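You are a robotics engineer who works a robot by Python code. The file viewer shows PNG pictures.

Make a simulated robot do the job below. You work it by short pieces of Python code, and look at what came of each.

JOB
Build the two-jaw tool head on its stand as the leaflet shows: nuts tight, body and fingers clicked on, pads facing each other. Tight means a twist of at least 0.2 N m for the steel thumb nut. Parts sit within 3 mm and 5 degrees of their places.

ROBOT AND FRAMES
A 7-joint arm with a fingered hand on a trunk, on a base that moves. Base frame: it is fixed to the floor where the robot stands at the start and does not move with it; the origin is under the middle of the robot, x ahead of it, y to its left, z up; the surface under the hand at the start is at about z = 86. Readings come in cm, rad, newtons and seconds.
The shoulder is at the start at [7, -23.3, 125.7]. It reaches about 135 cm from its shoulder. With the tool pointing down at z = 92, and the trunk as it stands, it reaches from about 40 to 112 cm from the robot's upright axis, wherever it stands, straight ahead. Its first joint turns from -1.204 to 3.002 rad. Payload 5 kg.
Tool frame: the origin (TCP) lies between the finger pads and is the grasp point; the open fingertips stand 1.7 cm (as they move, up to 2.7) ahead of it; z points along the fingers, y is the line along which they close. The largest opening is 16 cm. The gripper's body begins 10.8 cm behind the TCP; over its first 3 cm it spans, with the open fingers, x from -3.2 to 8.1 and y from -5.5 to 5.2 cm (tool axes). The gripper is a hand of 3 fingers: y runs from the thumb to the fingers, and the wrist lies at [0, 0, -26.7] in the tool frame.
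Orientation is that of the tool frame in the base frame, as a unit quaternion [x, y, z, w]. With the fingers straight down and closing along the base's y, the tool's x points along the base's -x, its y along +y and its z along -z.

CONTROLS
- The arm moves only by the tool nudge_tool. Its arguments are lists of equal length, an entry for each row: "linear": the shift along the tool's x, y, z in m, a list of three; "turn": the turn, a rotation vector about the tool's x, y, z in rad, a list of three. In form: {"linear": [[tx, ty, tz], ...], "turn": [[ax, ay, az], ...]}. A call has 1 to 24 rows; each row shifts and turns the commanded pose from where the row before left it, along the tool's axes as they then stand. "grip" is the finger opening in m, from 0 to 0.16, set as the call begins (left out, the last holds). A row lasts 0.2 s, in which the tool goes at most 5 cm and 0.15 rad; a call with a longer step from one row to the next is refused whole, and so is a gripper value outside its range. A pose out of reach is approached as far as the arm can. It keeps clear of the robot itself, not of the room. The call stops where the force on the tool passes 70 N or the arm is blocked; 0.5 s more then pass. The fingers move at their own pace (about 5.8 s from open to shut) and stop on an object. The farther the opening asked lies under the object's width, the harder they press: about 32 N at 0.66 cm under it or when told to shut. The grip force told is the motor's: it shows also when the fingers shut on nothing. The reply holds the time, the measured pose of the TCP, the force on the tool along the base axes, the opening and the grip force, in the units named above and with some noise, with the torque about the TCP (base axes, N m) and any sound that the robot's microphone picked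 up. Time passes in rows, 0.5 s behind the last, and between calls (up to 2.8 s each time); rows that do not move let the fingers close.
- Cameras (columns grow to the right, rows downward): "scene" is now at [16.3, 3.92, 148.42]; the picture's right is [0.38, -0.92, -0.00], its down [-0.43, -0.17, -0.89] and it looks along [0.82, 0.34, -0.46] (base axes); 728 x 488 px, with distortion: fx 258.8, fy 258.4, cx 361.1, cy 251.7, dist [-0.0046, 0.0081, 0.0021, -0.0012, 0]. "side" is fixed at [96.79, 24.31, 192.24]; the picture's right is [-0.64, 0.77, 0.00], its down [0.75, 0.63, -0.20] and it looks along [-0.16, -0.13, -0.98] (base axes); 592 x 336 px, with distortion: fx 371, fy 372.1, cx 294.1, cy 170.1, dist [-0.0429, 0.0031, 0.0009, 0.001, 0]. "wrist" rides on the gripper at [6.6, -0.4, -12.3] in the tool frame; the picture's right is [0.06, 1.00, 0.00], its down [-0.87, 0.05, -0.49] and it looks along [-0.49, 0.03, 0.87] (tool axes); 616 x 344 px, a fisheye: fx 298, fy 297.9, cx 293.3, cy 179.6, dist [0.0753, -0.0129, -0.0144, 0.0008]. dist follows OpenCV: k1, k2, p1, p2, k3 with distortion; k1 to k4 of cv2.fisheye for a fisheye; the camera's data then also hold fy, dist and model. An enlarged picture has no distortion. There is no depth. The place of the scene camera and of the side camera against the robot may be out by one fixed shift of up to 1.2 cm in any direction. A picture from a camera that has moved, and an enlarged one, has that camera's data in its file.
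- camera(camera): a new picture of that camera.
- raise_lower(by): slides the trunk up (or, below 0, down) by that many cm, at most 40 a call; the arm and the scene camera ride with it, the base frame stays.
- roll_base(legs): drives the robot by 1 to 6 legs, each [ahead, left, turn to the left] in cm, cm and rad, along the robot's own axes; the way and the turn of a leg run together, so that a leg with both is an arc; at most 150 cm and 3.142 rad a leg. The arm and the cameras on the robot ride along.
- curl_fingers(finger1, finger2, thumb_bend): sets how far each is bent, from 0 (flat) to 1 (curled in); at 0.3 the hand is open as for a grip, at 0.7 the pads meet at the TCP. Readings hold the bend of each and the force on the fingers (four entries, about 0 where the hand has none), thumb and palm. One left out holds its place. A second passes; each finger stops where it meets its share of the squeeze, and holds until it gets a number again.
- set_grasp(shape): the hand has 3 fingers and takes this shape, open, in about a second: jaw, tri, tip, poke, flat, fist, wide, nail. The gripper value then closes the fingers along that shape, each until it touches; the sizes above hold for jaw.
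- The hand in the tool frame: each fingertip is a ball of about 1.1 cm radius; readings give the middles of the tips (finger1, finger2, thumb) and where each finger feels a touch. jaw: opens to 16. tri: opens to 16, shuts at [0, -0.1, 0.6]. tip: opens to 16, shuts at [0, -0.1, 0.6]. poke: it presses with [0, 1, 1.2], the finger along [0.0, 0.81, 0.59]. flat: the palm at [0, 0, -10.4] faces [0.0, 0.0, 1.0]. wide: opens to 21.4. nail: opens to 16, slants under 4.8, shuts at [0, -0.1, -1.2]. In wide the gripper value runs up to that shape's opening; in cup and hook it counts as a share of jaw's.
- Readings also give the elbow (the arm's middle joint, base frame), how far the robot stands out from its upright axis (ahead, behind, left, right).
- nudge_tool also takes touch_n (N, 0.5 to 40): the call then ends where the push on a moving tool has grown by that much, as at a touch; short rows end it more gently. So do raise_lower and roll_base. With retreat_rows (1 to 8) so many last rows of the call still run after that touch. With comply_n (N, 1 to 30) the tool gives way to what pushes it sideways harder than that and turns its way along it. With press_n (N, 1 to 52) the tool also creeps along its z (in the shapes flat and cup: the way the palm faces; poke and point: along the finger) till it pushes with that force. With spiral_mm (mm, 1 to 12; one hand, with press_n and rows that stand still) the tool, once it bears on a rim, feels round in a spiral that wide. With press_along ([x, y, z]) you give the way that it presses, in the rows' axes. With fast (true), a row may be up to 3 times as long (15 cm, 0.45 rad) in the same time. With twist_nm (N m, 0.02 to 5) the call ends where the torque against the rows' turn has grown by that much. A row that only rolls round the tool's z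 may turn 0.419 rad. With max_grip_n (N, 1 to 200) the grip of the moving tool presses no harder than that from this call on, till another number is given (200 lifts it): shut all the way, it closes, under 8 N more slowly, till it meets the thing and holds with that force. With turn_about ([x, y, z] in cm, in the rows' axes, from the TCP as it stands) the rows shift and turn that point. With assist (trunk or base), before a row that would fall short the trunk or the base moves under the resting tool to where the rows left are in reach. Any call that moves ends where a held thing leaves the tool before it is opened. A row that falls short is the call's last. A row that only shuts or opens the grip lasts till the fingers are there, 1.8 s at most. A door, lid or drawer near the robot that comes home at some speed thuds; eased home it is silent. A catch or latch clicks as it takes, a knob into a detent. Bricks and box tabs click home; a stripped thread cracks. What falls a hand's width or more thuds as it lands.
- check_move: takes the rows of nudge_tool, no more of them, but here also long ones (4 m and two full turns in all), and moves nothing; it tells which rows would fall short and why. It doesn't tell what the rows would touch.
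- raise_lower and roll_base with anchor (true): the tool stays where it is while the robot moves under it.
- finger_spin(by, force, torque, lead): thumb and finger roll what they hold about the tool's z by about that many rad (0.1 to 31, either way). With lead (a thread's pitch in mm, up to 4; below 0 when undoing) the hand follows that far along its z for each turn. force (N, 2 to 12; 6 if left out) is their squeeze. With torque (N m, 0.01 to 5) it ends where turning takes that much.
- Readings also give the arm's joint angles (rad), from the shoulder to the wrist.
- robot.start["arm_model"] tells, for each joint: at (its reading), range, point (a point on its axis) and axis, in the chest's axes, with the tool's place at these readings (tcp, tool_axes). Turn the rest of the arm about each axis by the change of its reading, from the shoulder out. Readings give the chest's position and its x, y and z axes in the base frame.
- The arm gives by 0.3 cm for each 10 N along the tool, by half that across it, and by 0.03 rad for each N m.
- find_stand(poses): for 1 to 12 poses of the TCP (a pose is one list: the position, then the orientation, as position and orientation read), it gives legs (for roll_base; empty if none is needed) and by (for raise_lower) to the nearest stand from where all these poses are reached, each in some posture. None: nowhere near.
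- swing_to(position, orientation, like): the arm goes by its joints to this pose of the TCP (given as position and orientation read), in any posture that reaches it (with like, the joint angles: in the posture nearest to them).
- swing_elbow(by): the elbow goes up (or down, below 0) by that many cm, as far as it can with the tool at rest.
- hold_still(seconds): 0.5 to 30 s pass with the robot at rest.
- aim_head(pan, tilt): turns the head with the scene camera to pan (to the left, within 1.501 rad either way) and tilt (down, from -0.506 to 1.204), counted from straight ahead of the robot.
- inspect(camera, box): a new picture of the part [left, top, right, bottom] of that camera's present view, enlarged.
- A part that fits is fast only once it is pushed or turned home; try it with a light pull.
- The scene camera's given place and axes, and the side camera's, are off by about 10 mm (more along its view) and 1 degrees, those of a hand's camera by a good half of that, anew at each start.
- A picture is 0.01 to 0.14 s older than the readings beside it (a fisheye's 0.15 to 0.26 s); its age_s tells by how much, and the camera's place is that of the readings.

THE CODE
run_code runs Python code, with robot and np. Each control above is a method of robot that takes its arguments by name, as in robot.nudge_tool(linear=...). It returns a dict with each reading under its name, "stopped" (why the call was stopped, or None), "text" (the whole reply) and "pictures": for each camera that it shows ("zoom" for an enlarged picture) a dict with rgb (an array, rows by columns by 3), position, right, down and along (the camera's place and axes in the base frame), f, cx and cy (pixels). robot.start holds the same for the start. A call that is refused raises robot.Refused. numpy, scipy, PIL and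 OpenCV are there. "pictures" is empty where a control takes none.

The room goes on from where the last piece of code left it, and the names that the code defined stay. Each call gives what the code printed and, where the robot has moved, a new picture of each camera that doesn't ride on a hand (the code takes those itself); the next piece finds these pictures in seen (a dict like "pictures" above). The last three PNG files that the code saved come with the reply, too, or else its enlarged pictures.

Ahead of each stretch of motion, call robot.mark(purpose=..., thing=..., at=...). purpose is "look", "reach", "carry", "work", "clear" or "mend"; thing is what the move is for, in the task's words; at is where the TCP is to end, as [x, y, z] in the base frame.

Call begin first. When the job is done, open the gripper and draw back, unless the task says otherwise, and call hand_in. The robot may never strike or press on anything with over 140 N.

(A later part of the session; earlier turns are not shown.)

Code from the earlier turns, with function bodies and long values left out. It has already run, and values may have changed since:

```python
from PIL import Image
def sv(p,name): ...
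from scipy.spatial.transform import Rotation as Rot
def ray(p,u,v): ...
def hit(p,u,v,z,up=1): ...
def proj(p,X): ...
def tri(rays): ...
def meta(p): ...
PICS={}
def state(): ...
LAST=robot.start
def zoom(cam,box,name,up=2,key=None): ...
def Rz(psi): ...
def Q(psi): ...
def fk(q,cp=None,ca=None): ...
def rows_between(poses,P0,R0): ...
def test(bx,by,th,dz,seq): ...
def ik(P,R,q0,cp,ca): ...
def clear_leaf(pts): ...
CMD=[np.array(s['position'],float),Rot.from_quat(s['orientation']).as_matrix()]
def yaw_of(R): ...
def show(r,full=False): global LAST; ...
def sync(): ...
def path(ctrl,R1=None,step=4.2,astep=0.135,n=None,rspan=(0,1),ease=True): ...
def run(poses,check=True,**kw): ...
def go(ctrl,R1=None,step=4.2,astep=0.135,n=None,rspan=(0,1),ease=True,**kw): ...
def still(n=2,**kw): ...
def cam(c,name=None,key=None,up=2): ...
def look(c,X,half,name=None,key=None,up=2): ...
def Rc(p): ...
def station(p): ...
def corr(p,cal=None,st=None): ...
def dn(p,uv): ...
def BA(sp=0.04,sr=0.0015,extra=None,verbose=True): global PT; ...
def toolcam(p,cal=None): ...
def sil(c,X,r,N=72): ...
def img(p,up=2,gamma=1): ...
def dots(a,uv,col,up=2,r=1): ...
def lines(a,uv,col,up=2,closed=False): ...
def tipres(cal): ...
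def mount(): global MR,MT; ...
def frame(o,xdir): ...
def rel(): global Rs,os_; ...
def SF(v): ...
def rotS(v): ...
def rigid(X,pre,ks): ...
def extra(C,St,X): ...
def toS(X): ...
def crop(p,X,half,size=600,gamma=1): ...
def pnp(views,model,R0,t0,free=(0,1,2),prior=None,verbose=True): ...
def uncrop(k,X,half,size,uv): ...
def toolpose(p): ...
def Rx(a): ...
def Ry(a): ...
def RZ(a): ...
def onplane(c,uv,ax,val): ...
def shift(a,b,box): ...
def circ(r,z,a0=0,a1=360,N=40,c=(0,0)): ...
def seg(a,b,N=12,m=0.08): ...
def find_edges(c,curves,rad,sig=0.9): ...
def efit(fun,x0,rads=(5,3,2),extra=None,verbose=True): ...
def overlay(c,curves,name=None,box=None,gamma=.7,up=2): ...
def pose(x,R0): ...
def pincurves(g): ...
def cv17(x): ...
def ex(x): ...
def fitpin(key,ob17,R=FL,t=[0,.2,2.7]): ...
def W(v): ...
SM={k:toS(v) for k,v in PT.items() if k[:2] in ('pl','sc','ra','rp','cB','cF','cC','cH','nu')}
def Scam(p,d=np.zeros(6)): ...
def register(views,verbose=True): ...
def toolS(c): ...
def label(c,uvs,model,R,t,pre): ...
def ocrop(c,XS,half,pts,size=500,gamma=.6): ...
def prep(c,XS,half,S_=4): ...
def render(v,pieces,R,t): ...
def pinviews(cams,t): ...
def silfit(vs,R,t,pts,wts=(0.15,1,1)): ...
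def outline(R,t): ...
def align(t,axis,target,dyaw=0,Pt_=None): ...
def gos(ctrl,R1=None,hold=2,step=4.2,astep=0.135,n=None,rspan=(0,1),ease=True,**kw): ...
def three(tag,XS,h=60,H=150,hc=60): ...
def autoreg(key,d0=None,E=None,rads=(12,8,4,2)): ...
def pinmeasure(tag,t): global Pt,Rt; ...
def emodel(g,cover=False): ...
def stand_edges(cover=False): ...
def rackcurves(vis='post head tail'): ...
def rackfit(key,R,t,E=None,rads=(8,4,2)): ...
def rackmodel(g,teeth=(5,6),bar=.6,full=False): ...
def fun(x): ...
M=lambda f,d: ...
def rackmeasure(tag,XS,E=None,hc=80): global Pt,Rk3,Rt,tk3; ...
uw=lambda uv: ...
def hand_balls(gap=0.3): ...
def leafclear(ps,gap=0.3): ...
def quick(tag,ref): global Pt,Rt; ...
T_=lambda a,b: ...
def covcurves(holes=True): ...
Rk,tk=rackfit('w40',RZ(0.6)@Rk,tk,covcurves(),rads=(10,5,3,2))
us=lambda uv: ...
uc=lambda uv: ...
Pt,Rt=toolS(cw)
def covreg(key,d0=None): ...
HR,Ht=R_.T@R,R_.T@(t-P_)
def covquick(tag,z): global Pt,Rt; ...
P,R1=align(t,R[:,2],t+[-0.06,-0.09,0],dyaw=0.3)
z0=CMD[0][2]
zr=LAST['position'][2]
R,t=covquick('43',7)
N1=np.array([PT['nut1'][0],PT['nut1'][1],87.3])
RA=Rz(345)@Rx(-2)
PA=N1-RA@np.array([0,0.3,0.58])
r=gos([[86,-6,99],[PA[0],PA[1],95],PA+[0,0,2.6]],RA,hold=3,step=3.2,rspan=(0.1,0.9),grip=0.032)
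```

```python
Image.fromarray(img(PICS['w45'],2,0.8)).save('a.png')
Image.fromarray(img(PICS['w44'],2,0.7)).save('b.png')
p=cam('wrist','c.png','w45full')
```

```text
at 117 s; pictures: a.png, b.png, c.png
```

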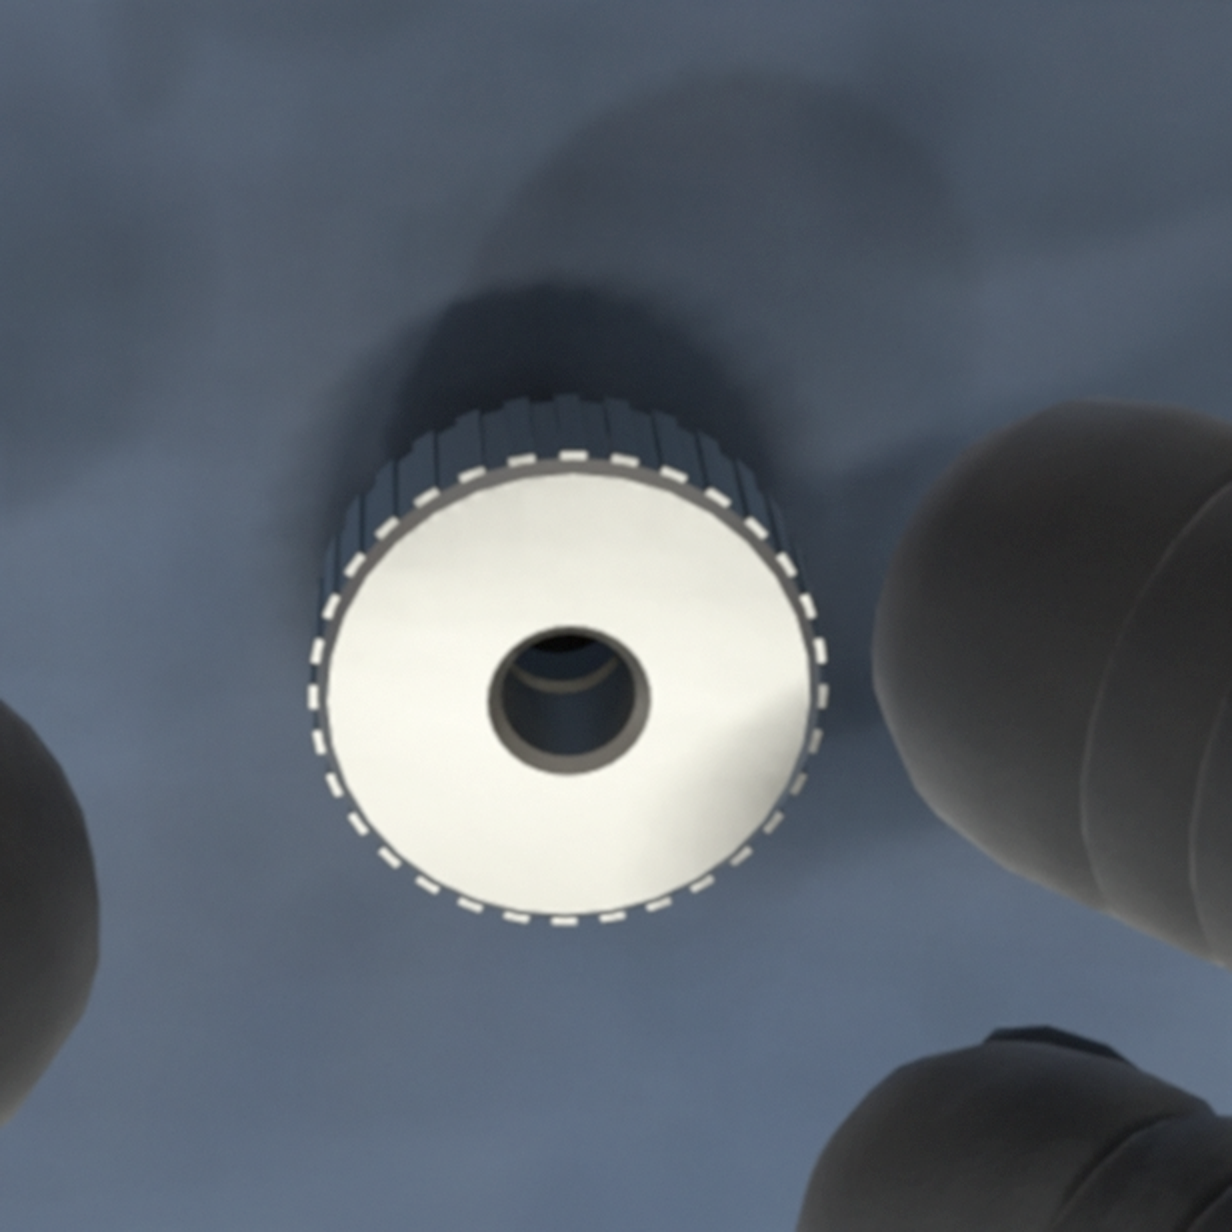

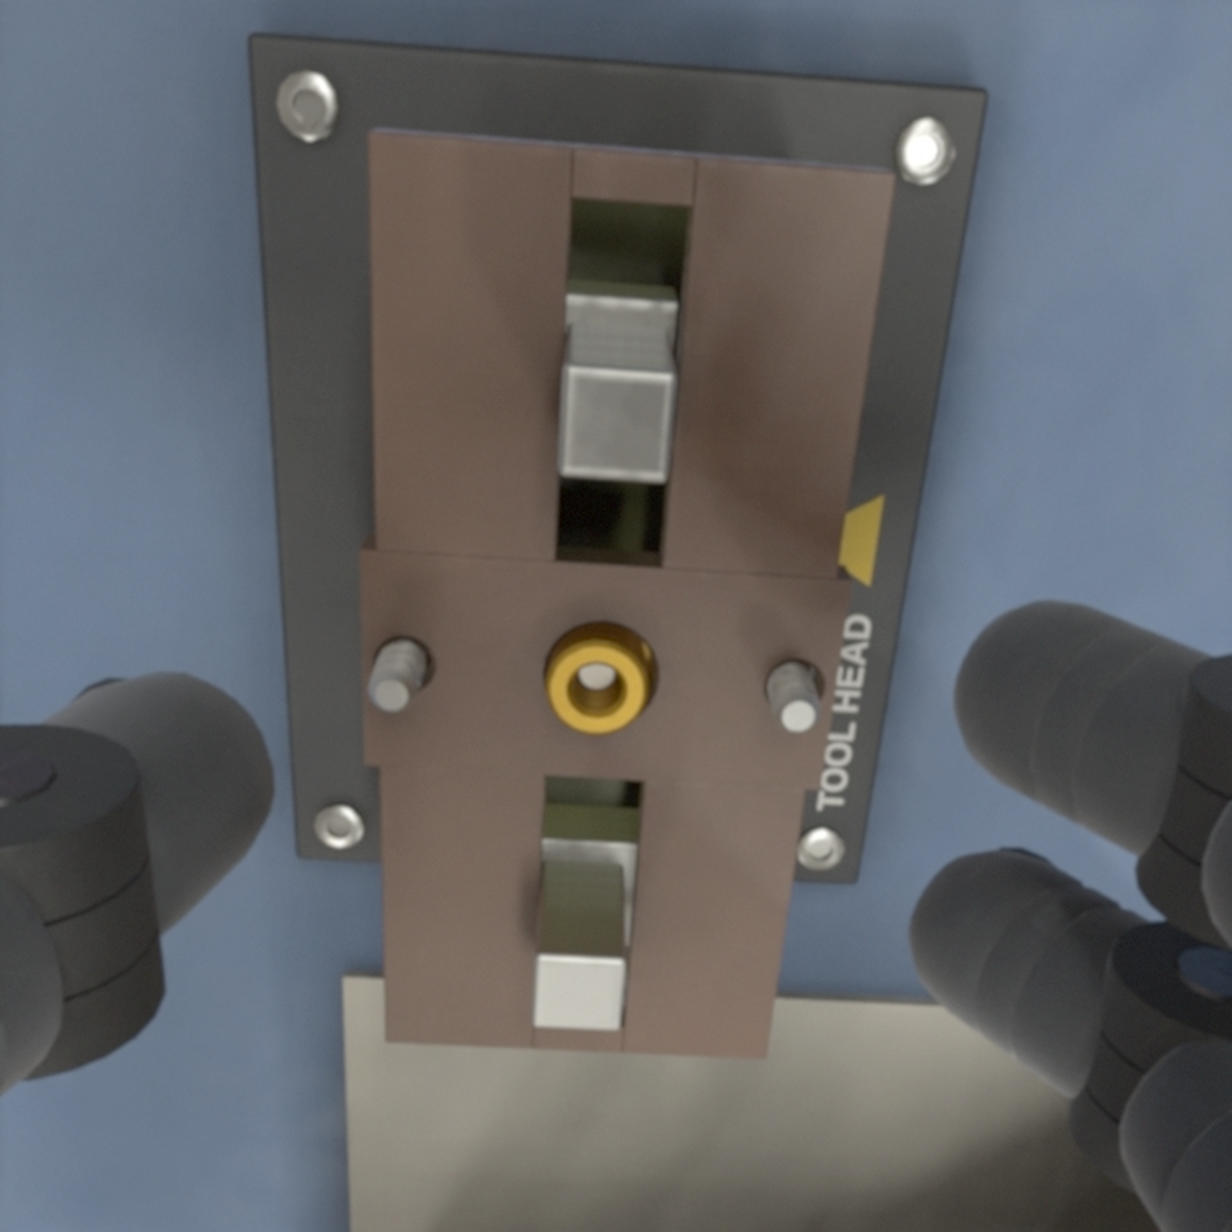

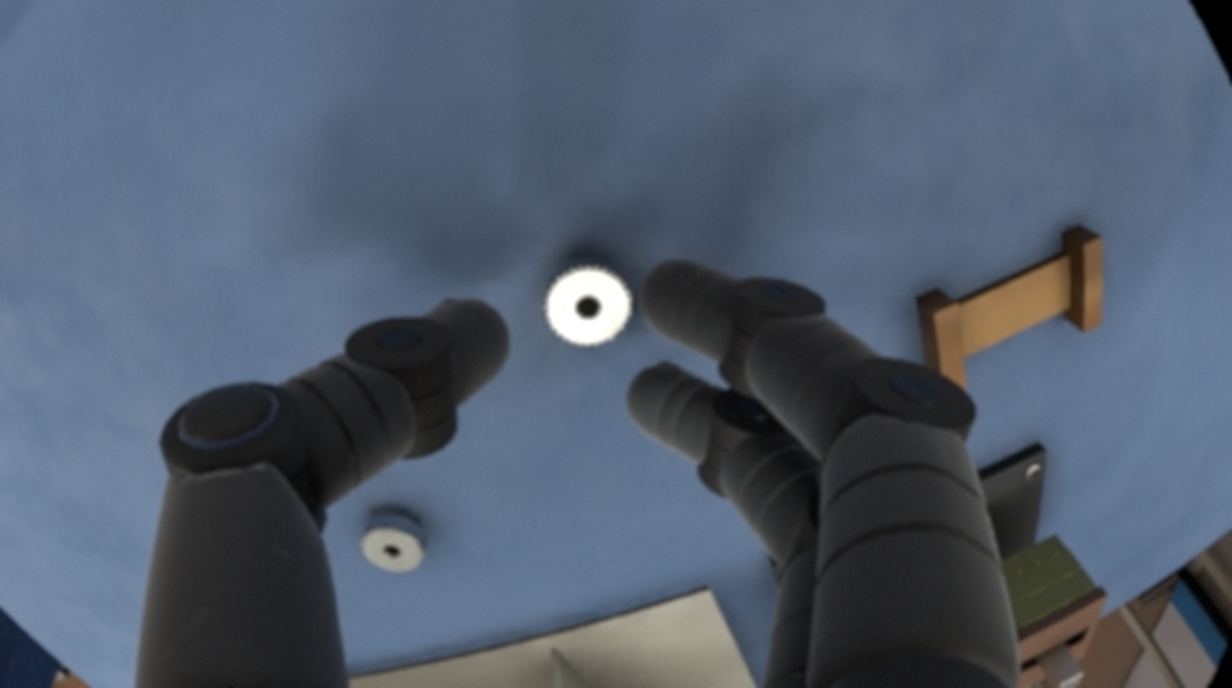

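```python
zoom('wrist',[196-29,271-29,196+29,271+29],'a.png',2,'w45n2')
p=PICS['w45']; c=corr(p); Pw,Rw=toolpose(p); print('tool',Pw,yaw_of(Rw),Rw[:,2])
for z in (87.1,87.3,87.5):
    X=hit(c,569.5,699.5,z,2); a=hit(c,329,692,z,2); b=hit(c,810,694,z,2); a2=hit(c,308,694,z,2); b2=hit(c,828,694,z,2)
    print(z,X,'dia',np.linalg.norm(a-b),np.linalg.norm(a2-b2),'tool',Rw.T@(X-Pw), 'bore',np.linalg.norm(hit(c,488,699,z,2)-hit(c,651,699,z,2)),np.linalg.norm(hit(c,502,695,z-.08,2)-hit(c,637,695,z-.08,2)))
    top=hit(c,573,450,z-0.06,2); o,d=ray(c,*dn(c,(571,394))); 
    n=np.r_[(top-X)[:2],0]; n/=np.linalg.norm(n); s=((top-o)@n)/(d@n); print('   knurl bottom z',(o+d*s)[2])
print(SM['nut1'],W(SM['nut1']),W(SM['nut2']))
a=look('scene',[91.2,3.3,87],60,None,'cn1'); b=look('side',[91.2,3.3,87],49,None,'sn1'); d=look('side',[82.5,13,87],49,None,'sn2')
Image.fromarray(np.hstack([crop(a,[91.2,3.3,87],50,600,.7),crop(b,[91.2,3.3,87],50,600,.7),crop(d,[82.5,13,87],50,600,.7)])).save('b.png')
```

```text
tool [91.251  3.612 90.634] 344.6130772898352 [-0.008 -0.035 -0.999]
87.1 [90.948  3.141 87.1  ] dia 2.4229058142970294 2.619395303526043 tool [-0.173  0.406  3.551] bore 0.8217290152154898 0.683480385191425
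   knurl bottom z 86.25273986010154
87.3 [91.04   3.132 87.3  ] dia 2.3933145166854692 2.5874042514877824 tool [-0.081  0.398  3.35 ] bore 0.8116931204226279 0.6751735219916101
   knurl bottom z 86.46231780370276
87.5 [91.132  3.122 87.5  ] dia 2.363723219073903 2.5554131994495255 tool [0.011 0.391 3.15 ] bore 0.801657225629766 0.6668666587917934
   knurl bottom z 86.67189574628246
[-9.352 20.573  0.629] [91.212  3.248 87.349] [82.516 13.033 87.345]
at 117 s; pictures: a.png, b.png
```

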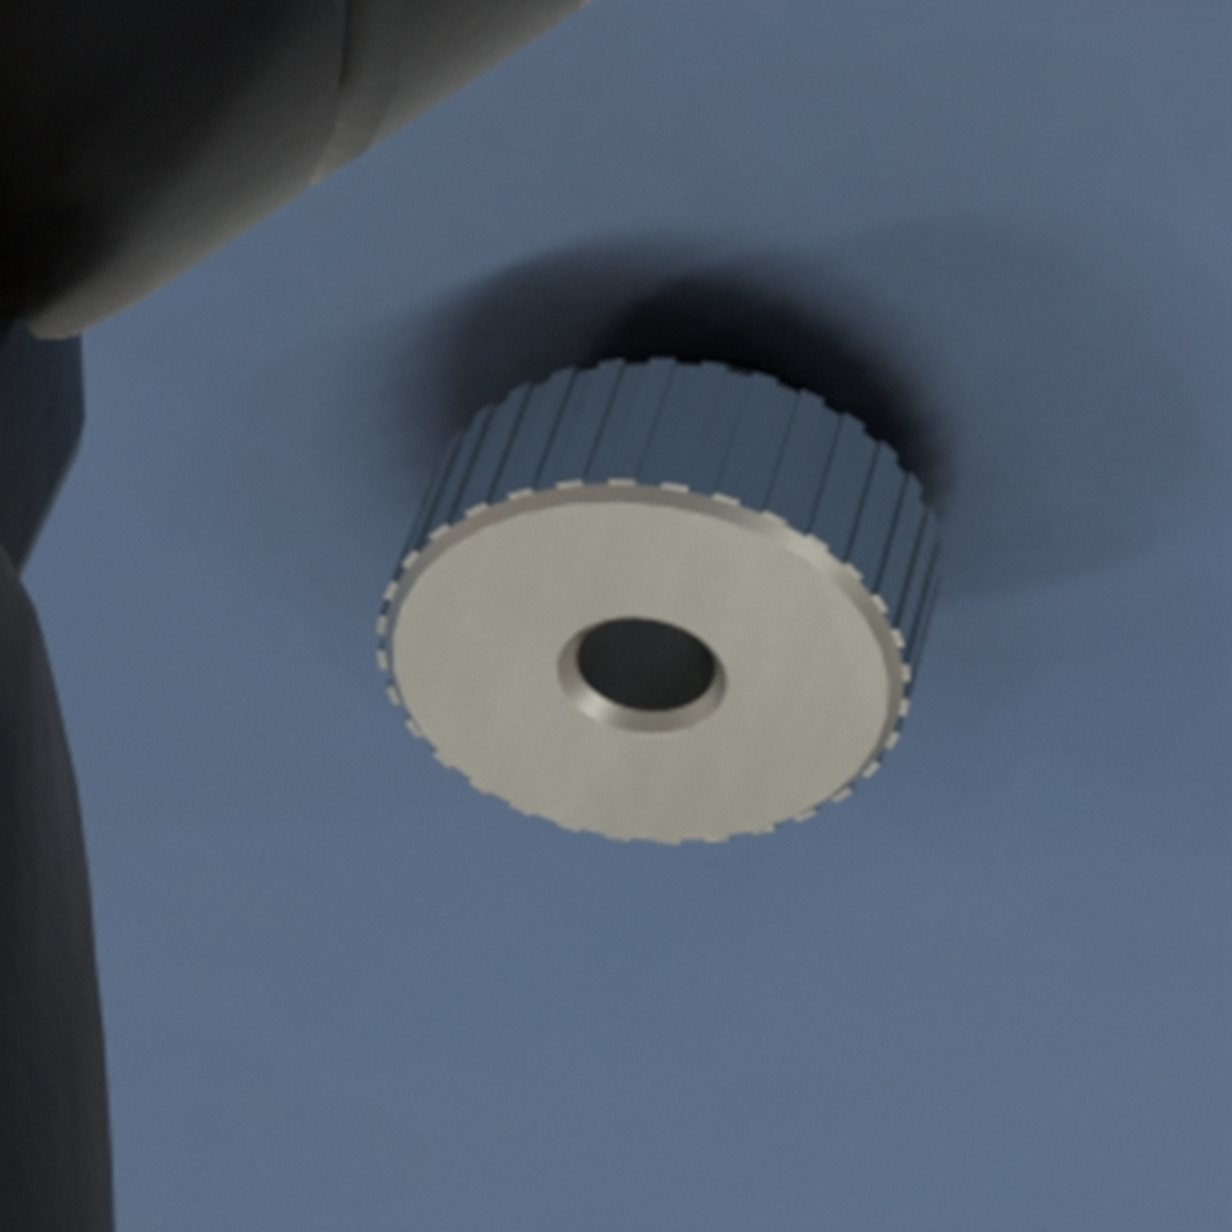

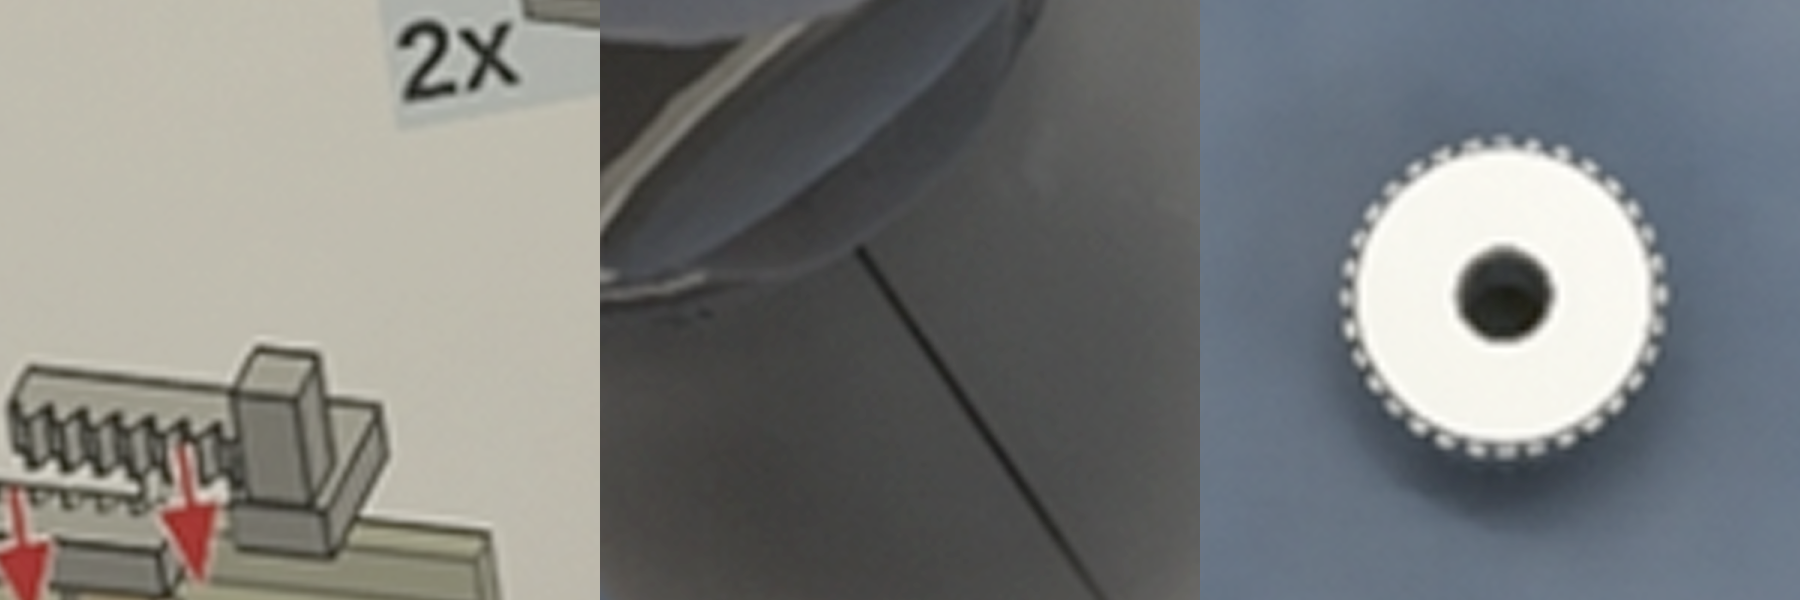

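```python
robot.mark(purpose='reach',thing='first thumb nut',at=[91.2,3.4,87.9])
X=hit(corr(PICS['w45']),569.5,699.5,87.38,2)
tgt=X-Rw@np.array([0,0.28,0.52])      # true TCP wanted
d=tgt-Pw; print(X,tgt,d)
z0=CMD[0][2]; zr0=LAST['position'][2]
P1=CMD[0]+d
ps=path([P1+[0,0,1.2],P1+[0,0,0.35]],None,step=0.8,ease=False)+[(P1+[0,0,h],CMD[1]) for h in (0.2,0.1,0.0,-0.08,-0.16,-0.24)]
r=run(ps,touch_n=1.5)
print(z0,zr0,P1)
```

```text
[91.077  3.128 87.38 ] [91.155  3.416 87.89 ] [-0.095 -0.197 -2.744]
time: 119.0 | wrist_force: [-0.1, 0.0, 0.0] | torque: [0.01, -0.02, 0.05] | finger_gap: 3.13 | gripper_force: 0.1 | finger forces: [0.0, 0.0, 0.1, 0.0, 0.2, 0.0] | fingertips: [[1.56, 2.6, 0.75], [-1.51, 2.59, 0.56], [0.01, -2.84, 0.56]] | joint angles: [1.965, 0.639, -2.231, 1.73, -1.15, 0.243, -1.487] | joints allow a turn about the tool's z of: [4.538, -1.571] | stopped in row 8: the force on the tool changed by as much as was asked; the commanded pose now lies on the row's line, as far along as the tool got
  pos [91.24  3.43 87.92] yaw 344.49 zax [-0.007 -0.033 -0.999] | pos-cmd [0.041 0.069 0.435] rot-cmd(deg) [ 0.014 -0.158 -0.512]
90.46917683066032 90.51 [91.199  3.361 87.725]
at 119 s; pictures: scene, side
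```

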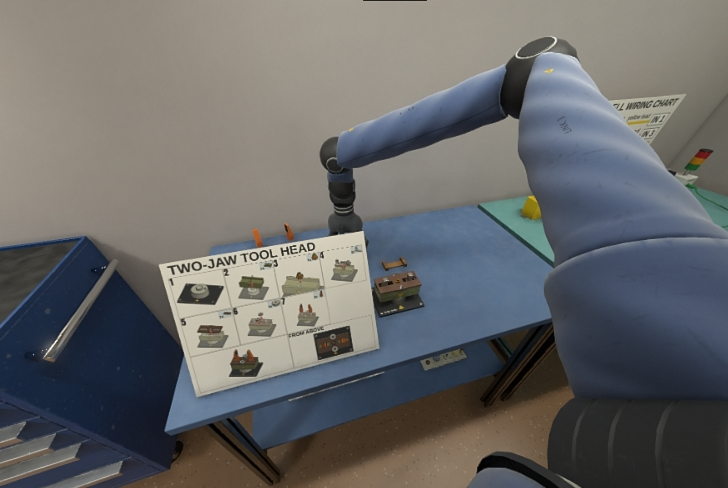

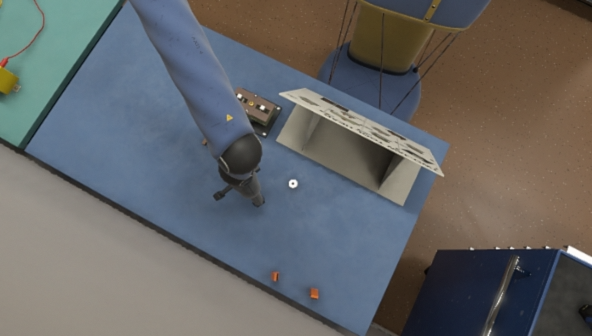

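```python
CMD[0][2]=z0+(LAST['position'][2]-zr0)
p=look('wrist',[91.1,3.15,87.3],65,'a.png','w46')
Image.fromarray(img(p,2,0.6)).save('a.png')
def nutcurves(): return [circ(1.19,0,0,360,60),circ(0.404,0,0,360,30)]
def nutfit(key,R,t,rads=(12,6,3),fixR=False,E=None):
    c=toolcam(PICS[key]); E=E or nutcurves()
    def cv(x):
        R_,t_=pose(np.r_[x,0],R); return [X@R_.T+t_ for X in E]
    x=efit(lambda x:[(c,cv(x))],np.r_[t,0,0],rads=rads,extra=(lambda x:x[3:]*1e4) if fixR else None); R_,t_=pose(np.r_[x,0],R); print(key,'nut top',t_,'axis',R_[:,2]); return R_,t_,c,cv(x)
Pw,Rw=toolpose(p); print(Pw,Rw.T@(X-Pw))
Rn,tn,c,cv=nutfit('w46',Rw.T,Rw.T@(X-Pw))
overlay(c,cv,'b.png')
```

```text
[91.122  3.356 87.985] [0.016 0.211 0.613]
   efit med 0.27 inl 89/90
w46 nut top [-0.005  0.173  0.663] axis [-0.01   0.035 -0.999]
at 119 s; pictures: a.png, b.png
```

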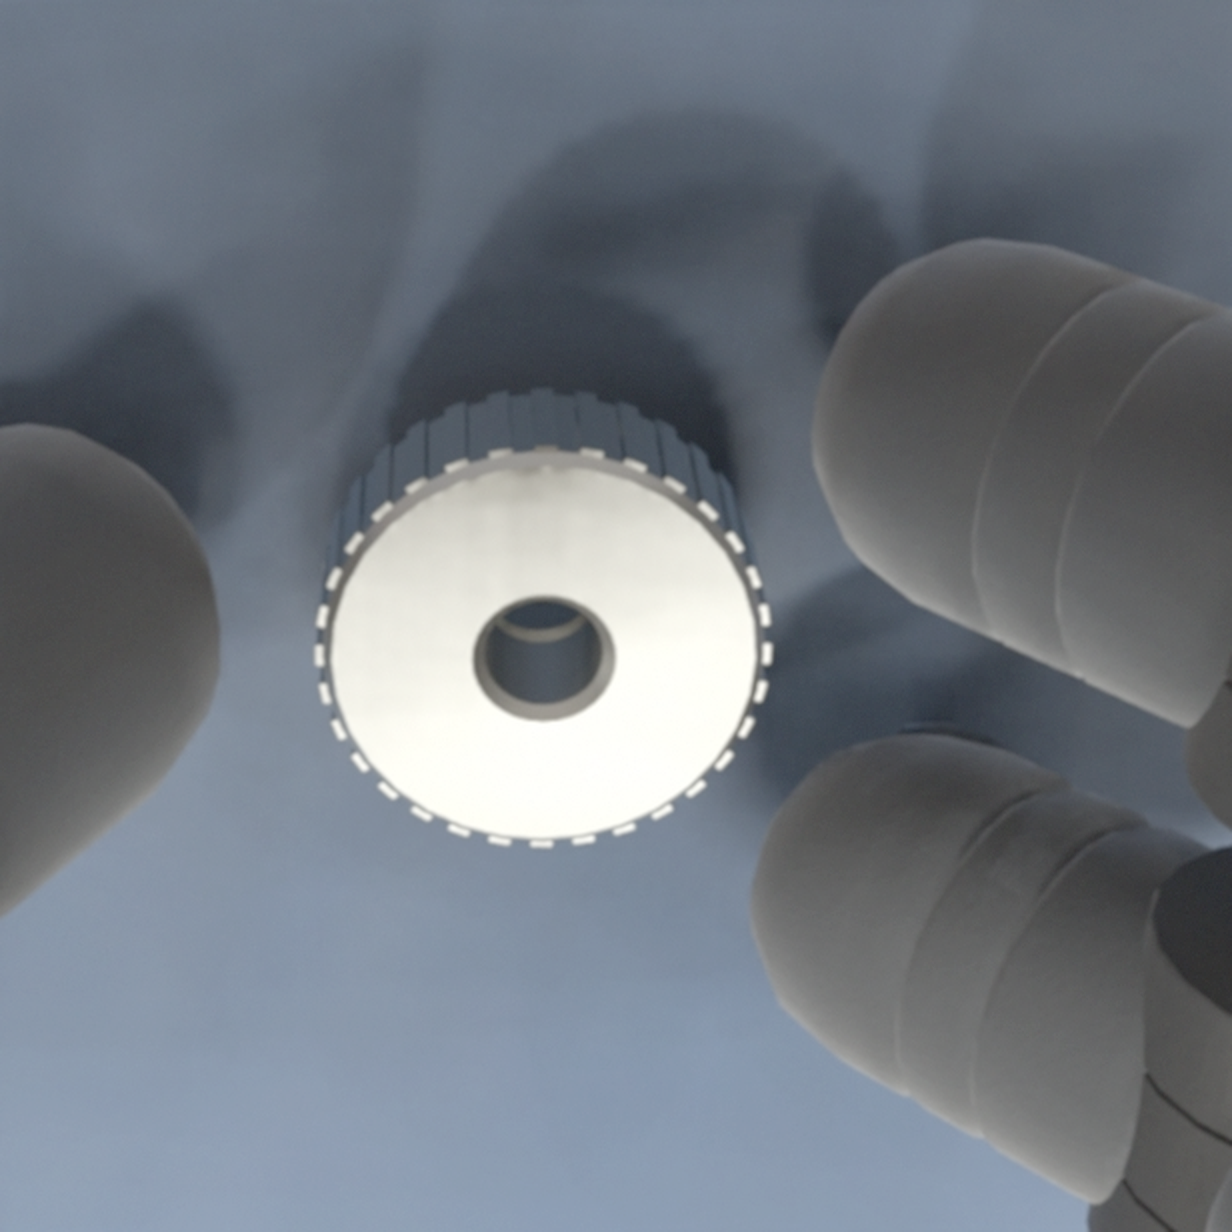

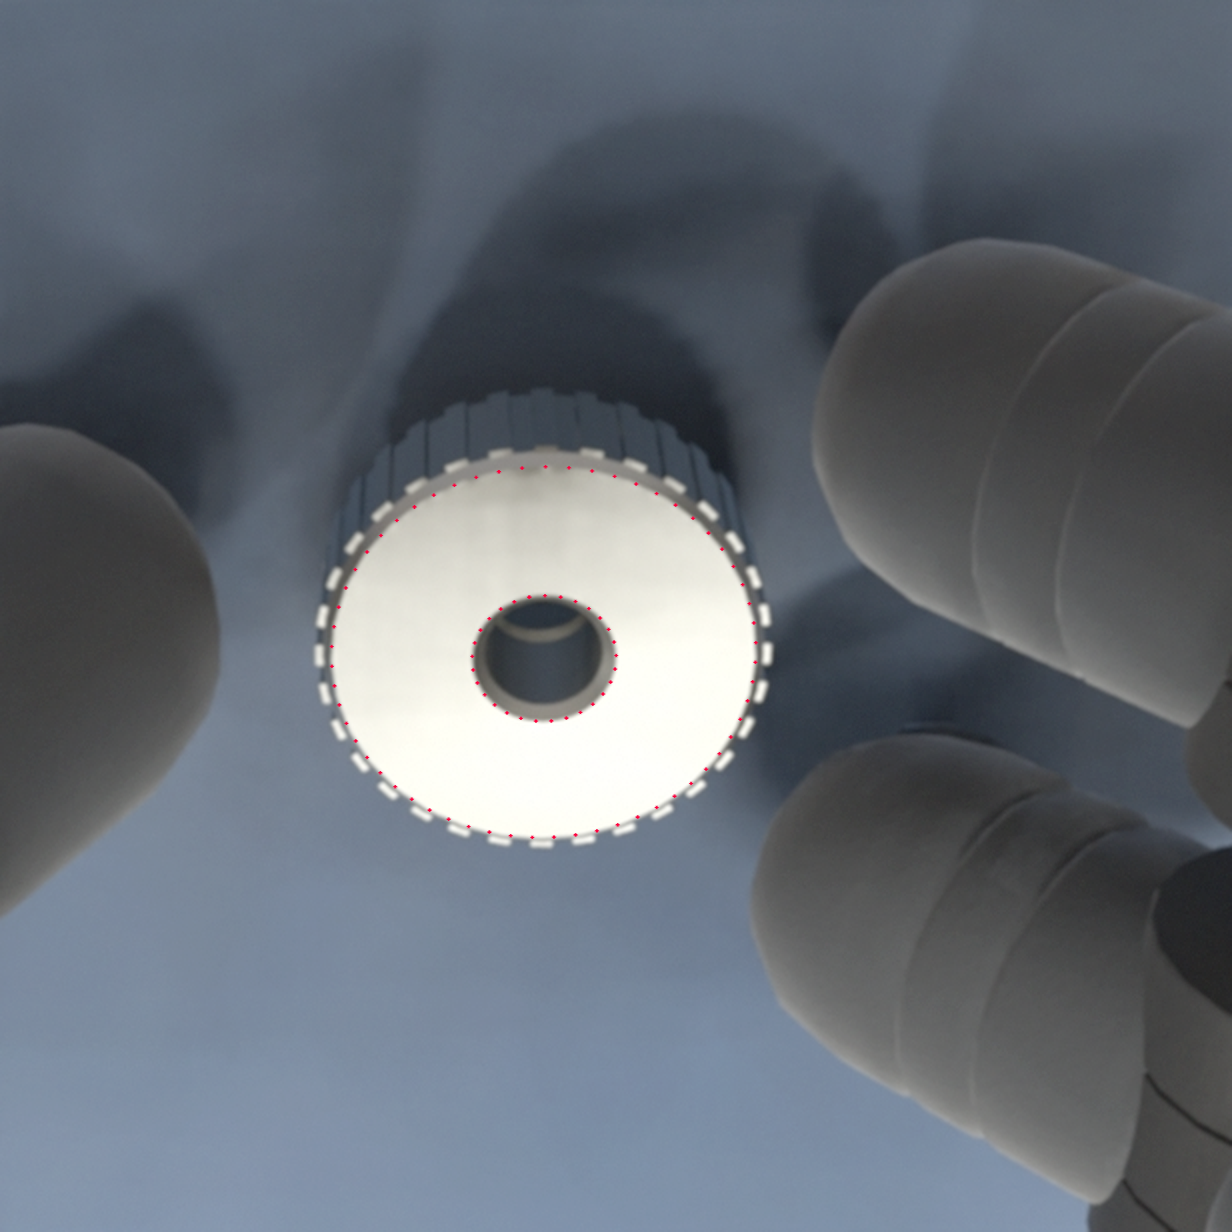

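```python
r=still(9,grip=0.0,max_grip_n=8,press_n=3)
p=look('wrist',[91.1,3.15,87.3],65,'a.png','w47')
Rn,tn,c,cv=nutfit('w47',Rn,tn); overlay(c,cv,'a.png')
```

```text
time: 122.1 | wrist_force: [-0.4, -0.7, 2.6] | mean force: [-0.43, 0.02, 3.0] | torque: [0.03, -0.01, 0.04] | finger_gap: 1.34 | gripper_force: 7.8 | finger forces: [4.8, 4.1, 0.1, 0.0, 11.1, 0.0] | fingertips: [[1.55, 1.69, 0.55], [-1.55, 1.68, 0.56], [0.0, -1.93, 0.5]] | touch: [[0.96, 1.09, 0.63], [-0.91, 1.23, 0.58], [-0.08, -1.22, 0.72]] | joint angles: [1.963, 0.639, -2.231, 1.73, -1.148, 0.241, -1.487] | joints allow a turn about the tool's z of: [4.538, -1.571]
  pos [91.2   3.47 87.88] yaw 344.71 zax [-0.008 -0.033 -0.999] | pos-cmd [0.001 0.109 0.001] rot-cmd(deg) [ 0.029 -0.041 -0.287]
   efit med 0.83 inl 48/90
w47 nut top [0.004 0.259 0.698] axis [ 0.155 -0.055 -0.986]
at 122 s; pictures: scene, side, a.png
```

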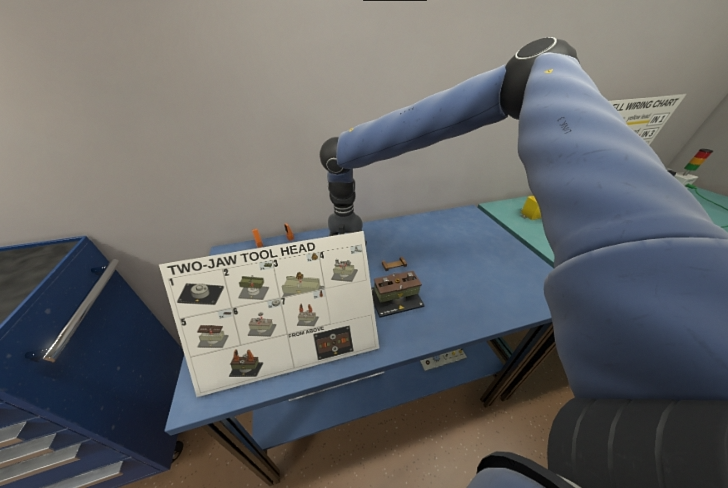

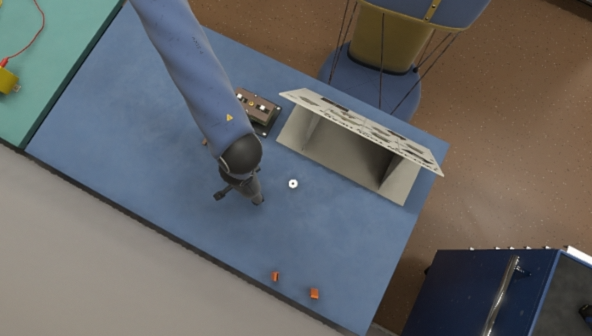

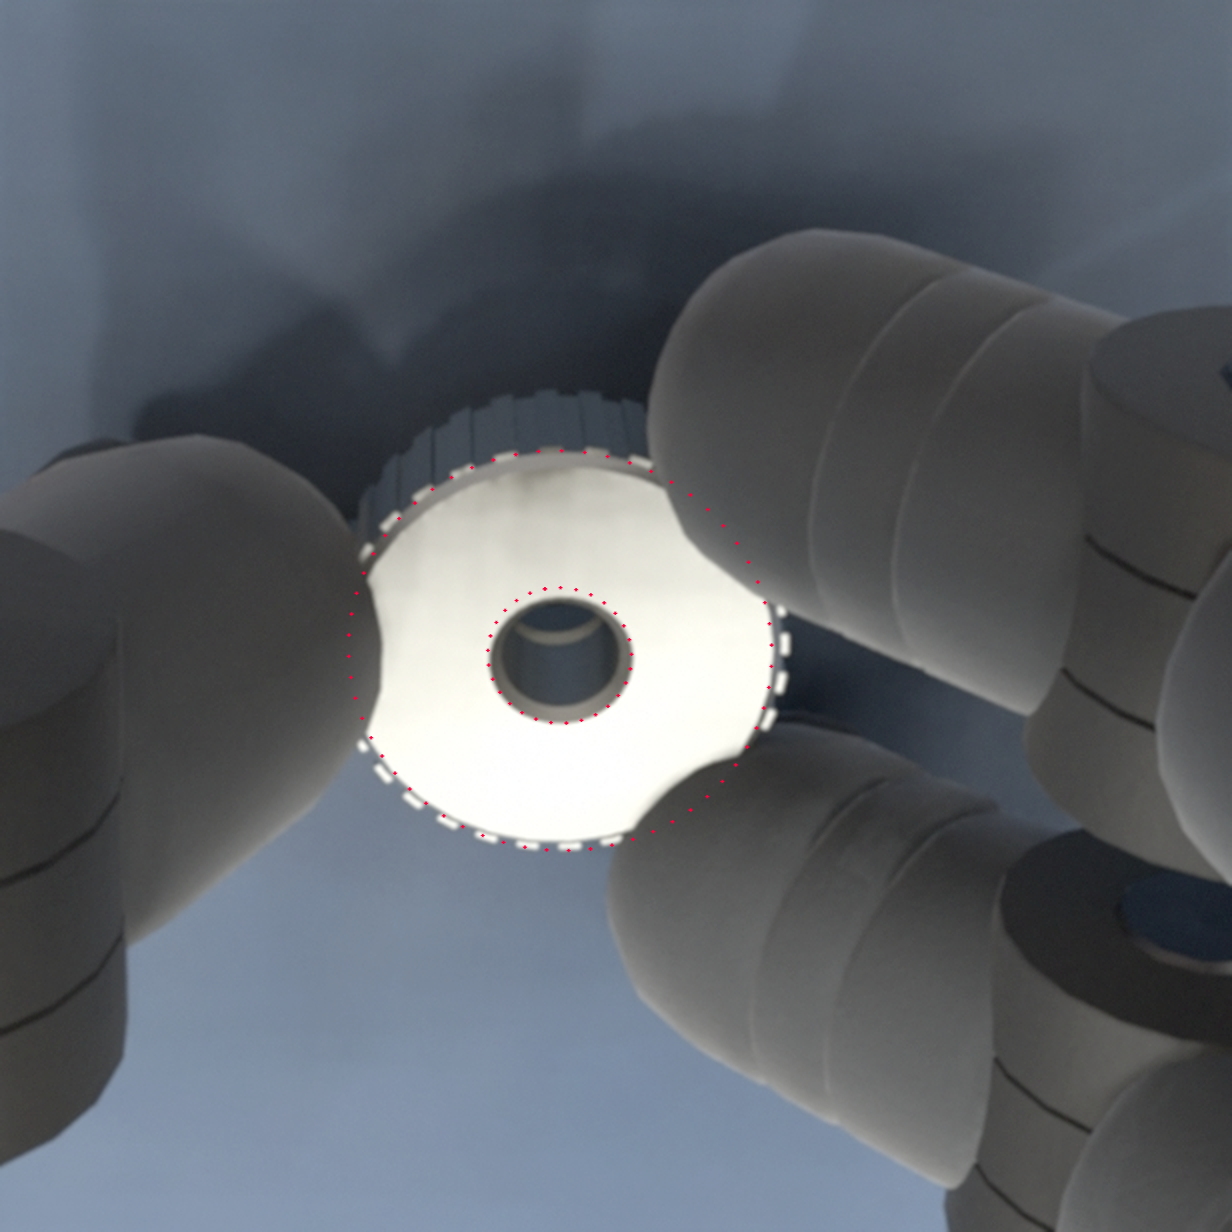

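```python
robot.mark(purpose='carry',thing='first thumb nut',at=W([0.0,2.545,9.4]).tolist())
CMD[0][2]=z0+(LAST['position'][2]-zr0)-0.1
r=gos([CMD[0]+[0,0,2.2]],None,hold=2,step=0.8,ease=False)
p=look('wrist',np.array(LAST['position'])+[0,0,-.6],65,'a.png','w48')
FLP=np.diag([1.,-1,-1])
def nutcurves2(): return [circ(1.19,0,-25,60,30),circ(1.19,0,122,198,26),circ(1.19,0,256,280,8),circ(0.398,0,0,360,30)]
Rn0=FLP@Rx(2)
for k in ('w47','w48'):
    Rn,tn,c,cv=nutfit(k,Rn0,np.array([0,.26,.66]),rads=(4,3,2),E=nutcurves2())
overlay(c,cv,'a.png')
```

```text
time: 123.3 | wrist_force: [0.5, -0.5, -0.2] | mean force: [-0.49, -0.11, -0.56] | torque: [-0.03, 0.02, -0.01] | finger_gap: 1.32 | gripper_force: 8.2 | finger forces: [4.4, 3.7, 0.0, 0.0, 7.3, 0.0] | fingertips: [[1.55, 1.69, 0.55], [-1.55, 1.68, 0.56], [0.0, -1.93, 0.5]] | touch: [[1.01, 1.12, 0.6], [-0.92, 1.17, 0.58], [-0.05, -0.96, 0.44]] | joint angles: [1.988, 0.642, -2.22, 1.735, -1.171, 0.26, -1.489] | joints allow a turn about the tool's z of: [4.538, -1.571]
  pos [91.15  3.54 89.92] yaw 344.60 zax [-0.009 -0.035 -0.999] | pos-cmd [-0.049  0.179 -0.019] rot-cmd(deg) [-0.085 -0.028 -0.4  ]
   efit med 0.14 inl 92/94
w47 nut top [0.013 0.267 0.621] axis [-0.002  0.036 -0.999]
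   efit med 0.18 inl 92/94
w48 nut top [0.016 0.251 0.636] axis [ 0.001  0.023 -1.   ]
at 123 s; pictures: scene, side, a.png
```

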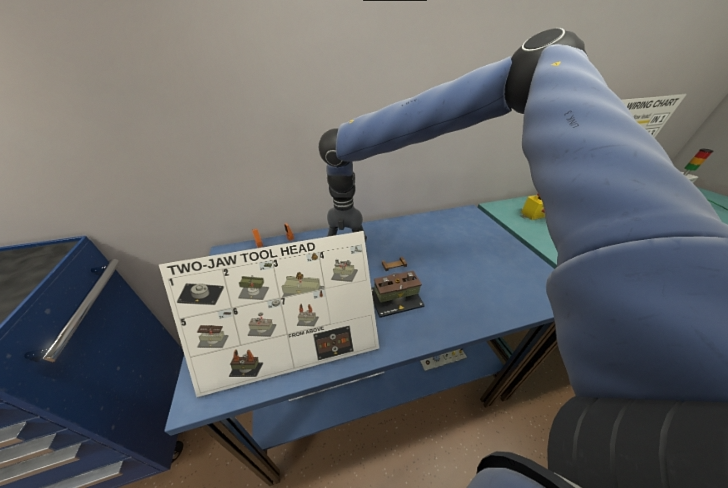

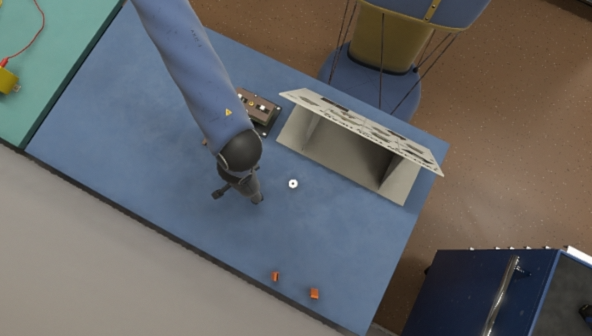

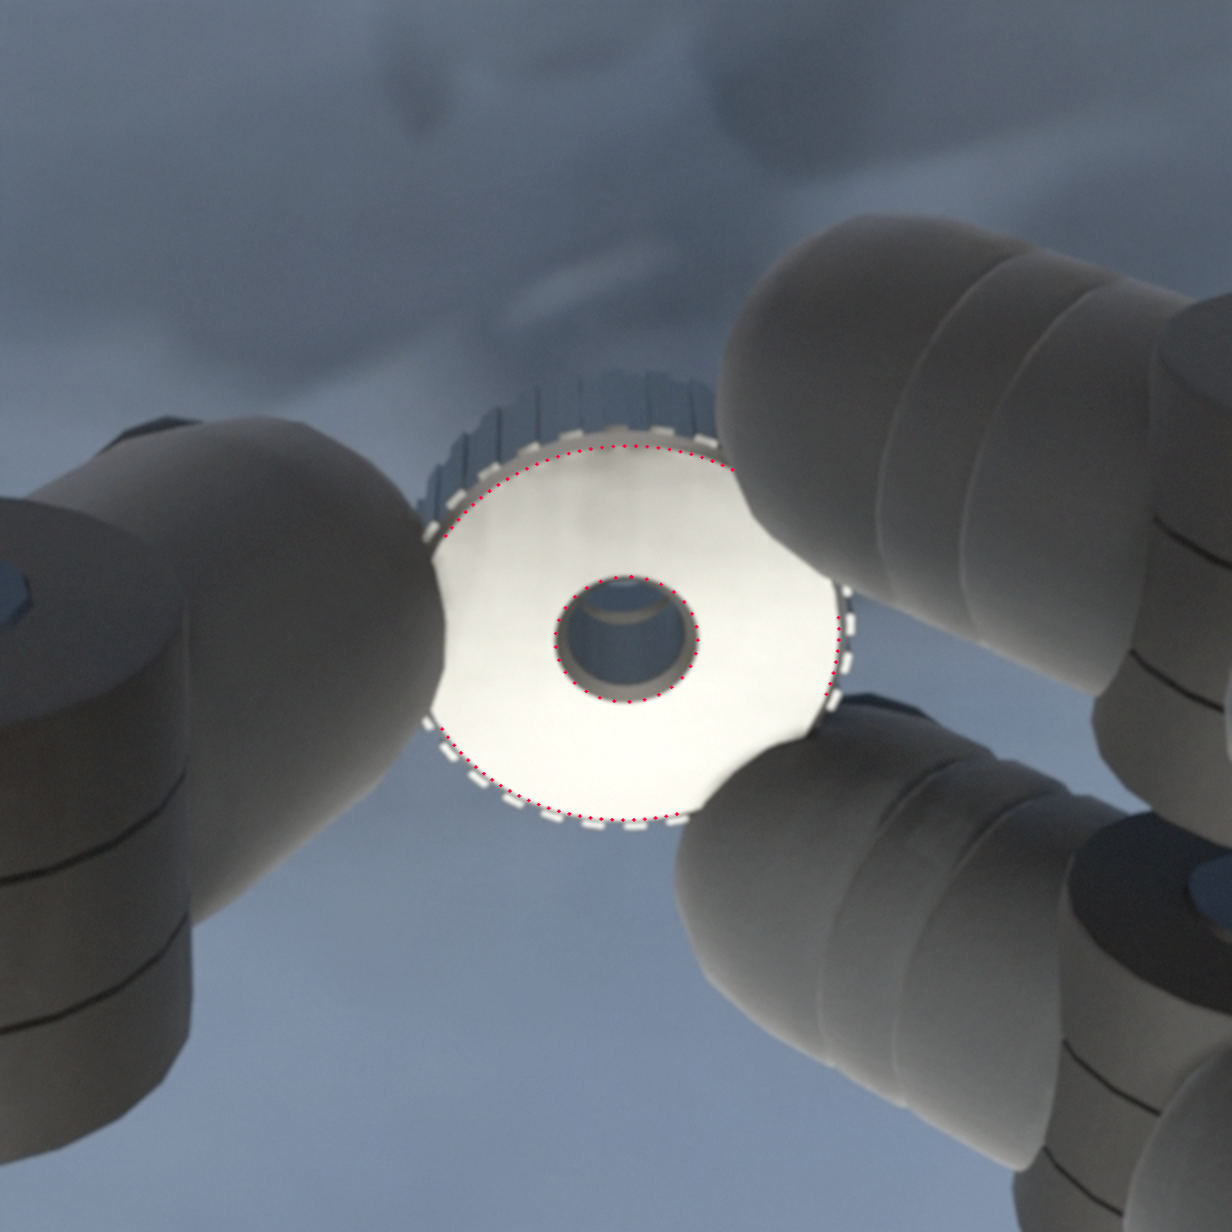

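```python
TN=tn.copy(); TILT=-1.5
def nutpose(XS,psi,t=None,tilt=None):
    R=Rz(psi)@Rx(TILT if tilt is None else tilt); return W(XS)-R@(TN if t is None else t),R
STF=np.array([0.012,-2.545,0]); STB=np.array([0.012,2.545,0]); print(SM['studF'],SM['studB'])
for st in (STF,STB):
    print([ (ps_,round(leafclear([nutpose(st+[0,0,8.3],ps_)],2.5),1)) for ps_ in (432,425,420,400,380,360,200,190,170,150,140,130,120,110)])
P,R=nutpose(STF+[0,0,9.5],422)
ps=path([CMD[0]+[0,0,7],W([-1,10,14.5]),P+[0,0,4.5],P],R,step=3.5,rspan=(0.05,0.85))
print(len(ps),leafclear(ps,1.4)); print(np.array([toS(p_) for p_,_ in ps]))
r=run(ps+[ps[-1]]*3)
three('49',STF+[0,0,8.5],h=70,H=160,hc=70)
```

```text
[ 0.01  -2.545  7.51 ] [0.01  2.545 7.51 ]
[(432, np.float64(1.7)), (425, np.float64(2.4)), (420, np.float64(2.9)), (400, np.float64(2.3)), (380, np.float64(2.2)), (360, np.float64(3.5)), (200, np.float64(3.3)), (190, np.float64(3.3)), (170, np.float64(3.9)), (150, np.float64(4.7)), (140, np.float64(4.4)), (130, np.float64(3.3)), (120, np.float64(2.3)), (110, np.float64(1.4))]
[(432, np.float64(4.7)), (425, np.float64(4.5)), (420, np.float64(4.4)), (400, np.float64(4.3)), (380, np.float64(4.3)), (360, np.float64(4.4)), (200, np.float64(5.4)), (190, np.float64(5.4)), (170, np.float64(5.5)), (150, np.float64(3.5)), (140, np.float64(2.5)), (130, np.float64(1.7)), (120, np.float64(1.4)), (110, np.float64(1.6))]
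14 2.19345797468895
[[-9.423 20.531  4.561]
 [-9.143 20.182  6.708]
 [-8.389 19.238  9.042]
 [-7.202 17.754 10.858]
 [-5.743 15.93  12.074]
 [-4.218 13.929 12.87 ]
 [-2.889 11.748 13.529]
 [-1.821  9.392 14.043]
 [-1.059  6.891 14.388]
 [-0.63   4.294 14.552]
 [-0.443  1.665 14.459]
 [-0.263 -1.04  13.572]
 [-0.159 -2.595 11.459]
 [-0.148 -2.761 10.129]]
time: 126.8 | wrist_force: [-0.3, -0.9, 0.0] | mean force: [0.03, 0.0, -0.79] | torque: [0.0, -0.02, -0.02] | finger_gap: 1.32 | gripper_force: 7.7 | finger forces: [4.3, 3.7, 0.1, 0.1, 7.2, 0.1] | fingertips: [[1.55, 1.69, 0.55], [-1.55, 1.68, 0.56], [0.0, -1.93, 0.5]] | touch: [[0.96, 1.11, 0.63], [-0.87, 1.21, 0.59], [-0.16, -0.88, 0.48]] | joint angles: [2.328, 0.972, -2.347, 2.356, -1.223, 0.176, -2.613] | joints allow a turn about the tool's z of: [5.585, -0.349]
  pos [ 69.96 -10.51  96.85] yaw 61.75 zax [ 0.022 -0.01  -1.   ] | pos-cmd [-0.325  0.07   0.   ] rot-cmd(deg) [ 0.138  0.045 -0.248]
at 127 s; pictures: scene, side, a.png, b.png, c.png
```

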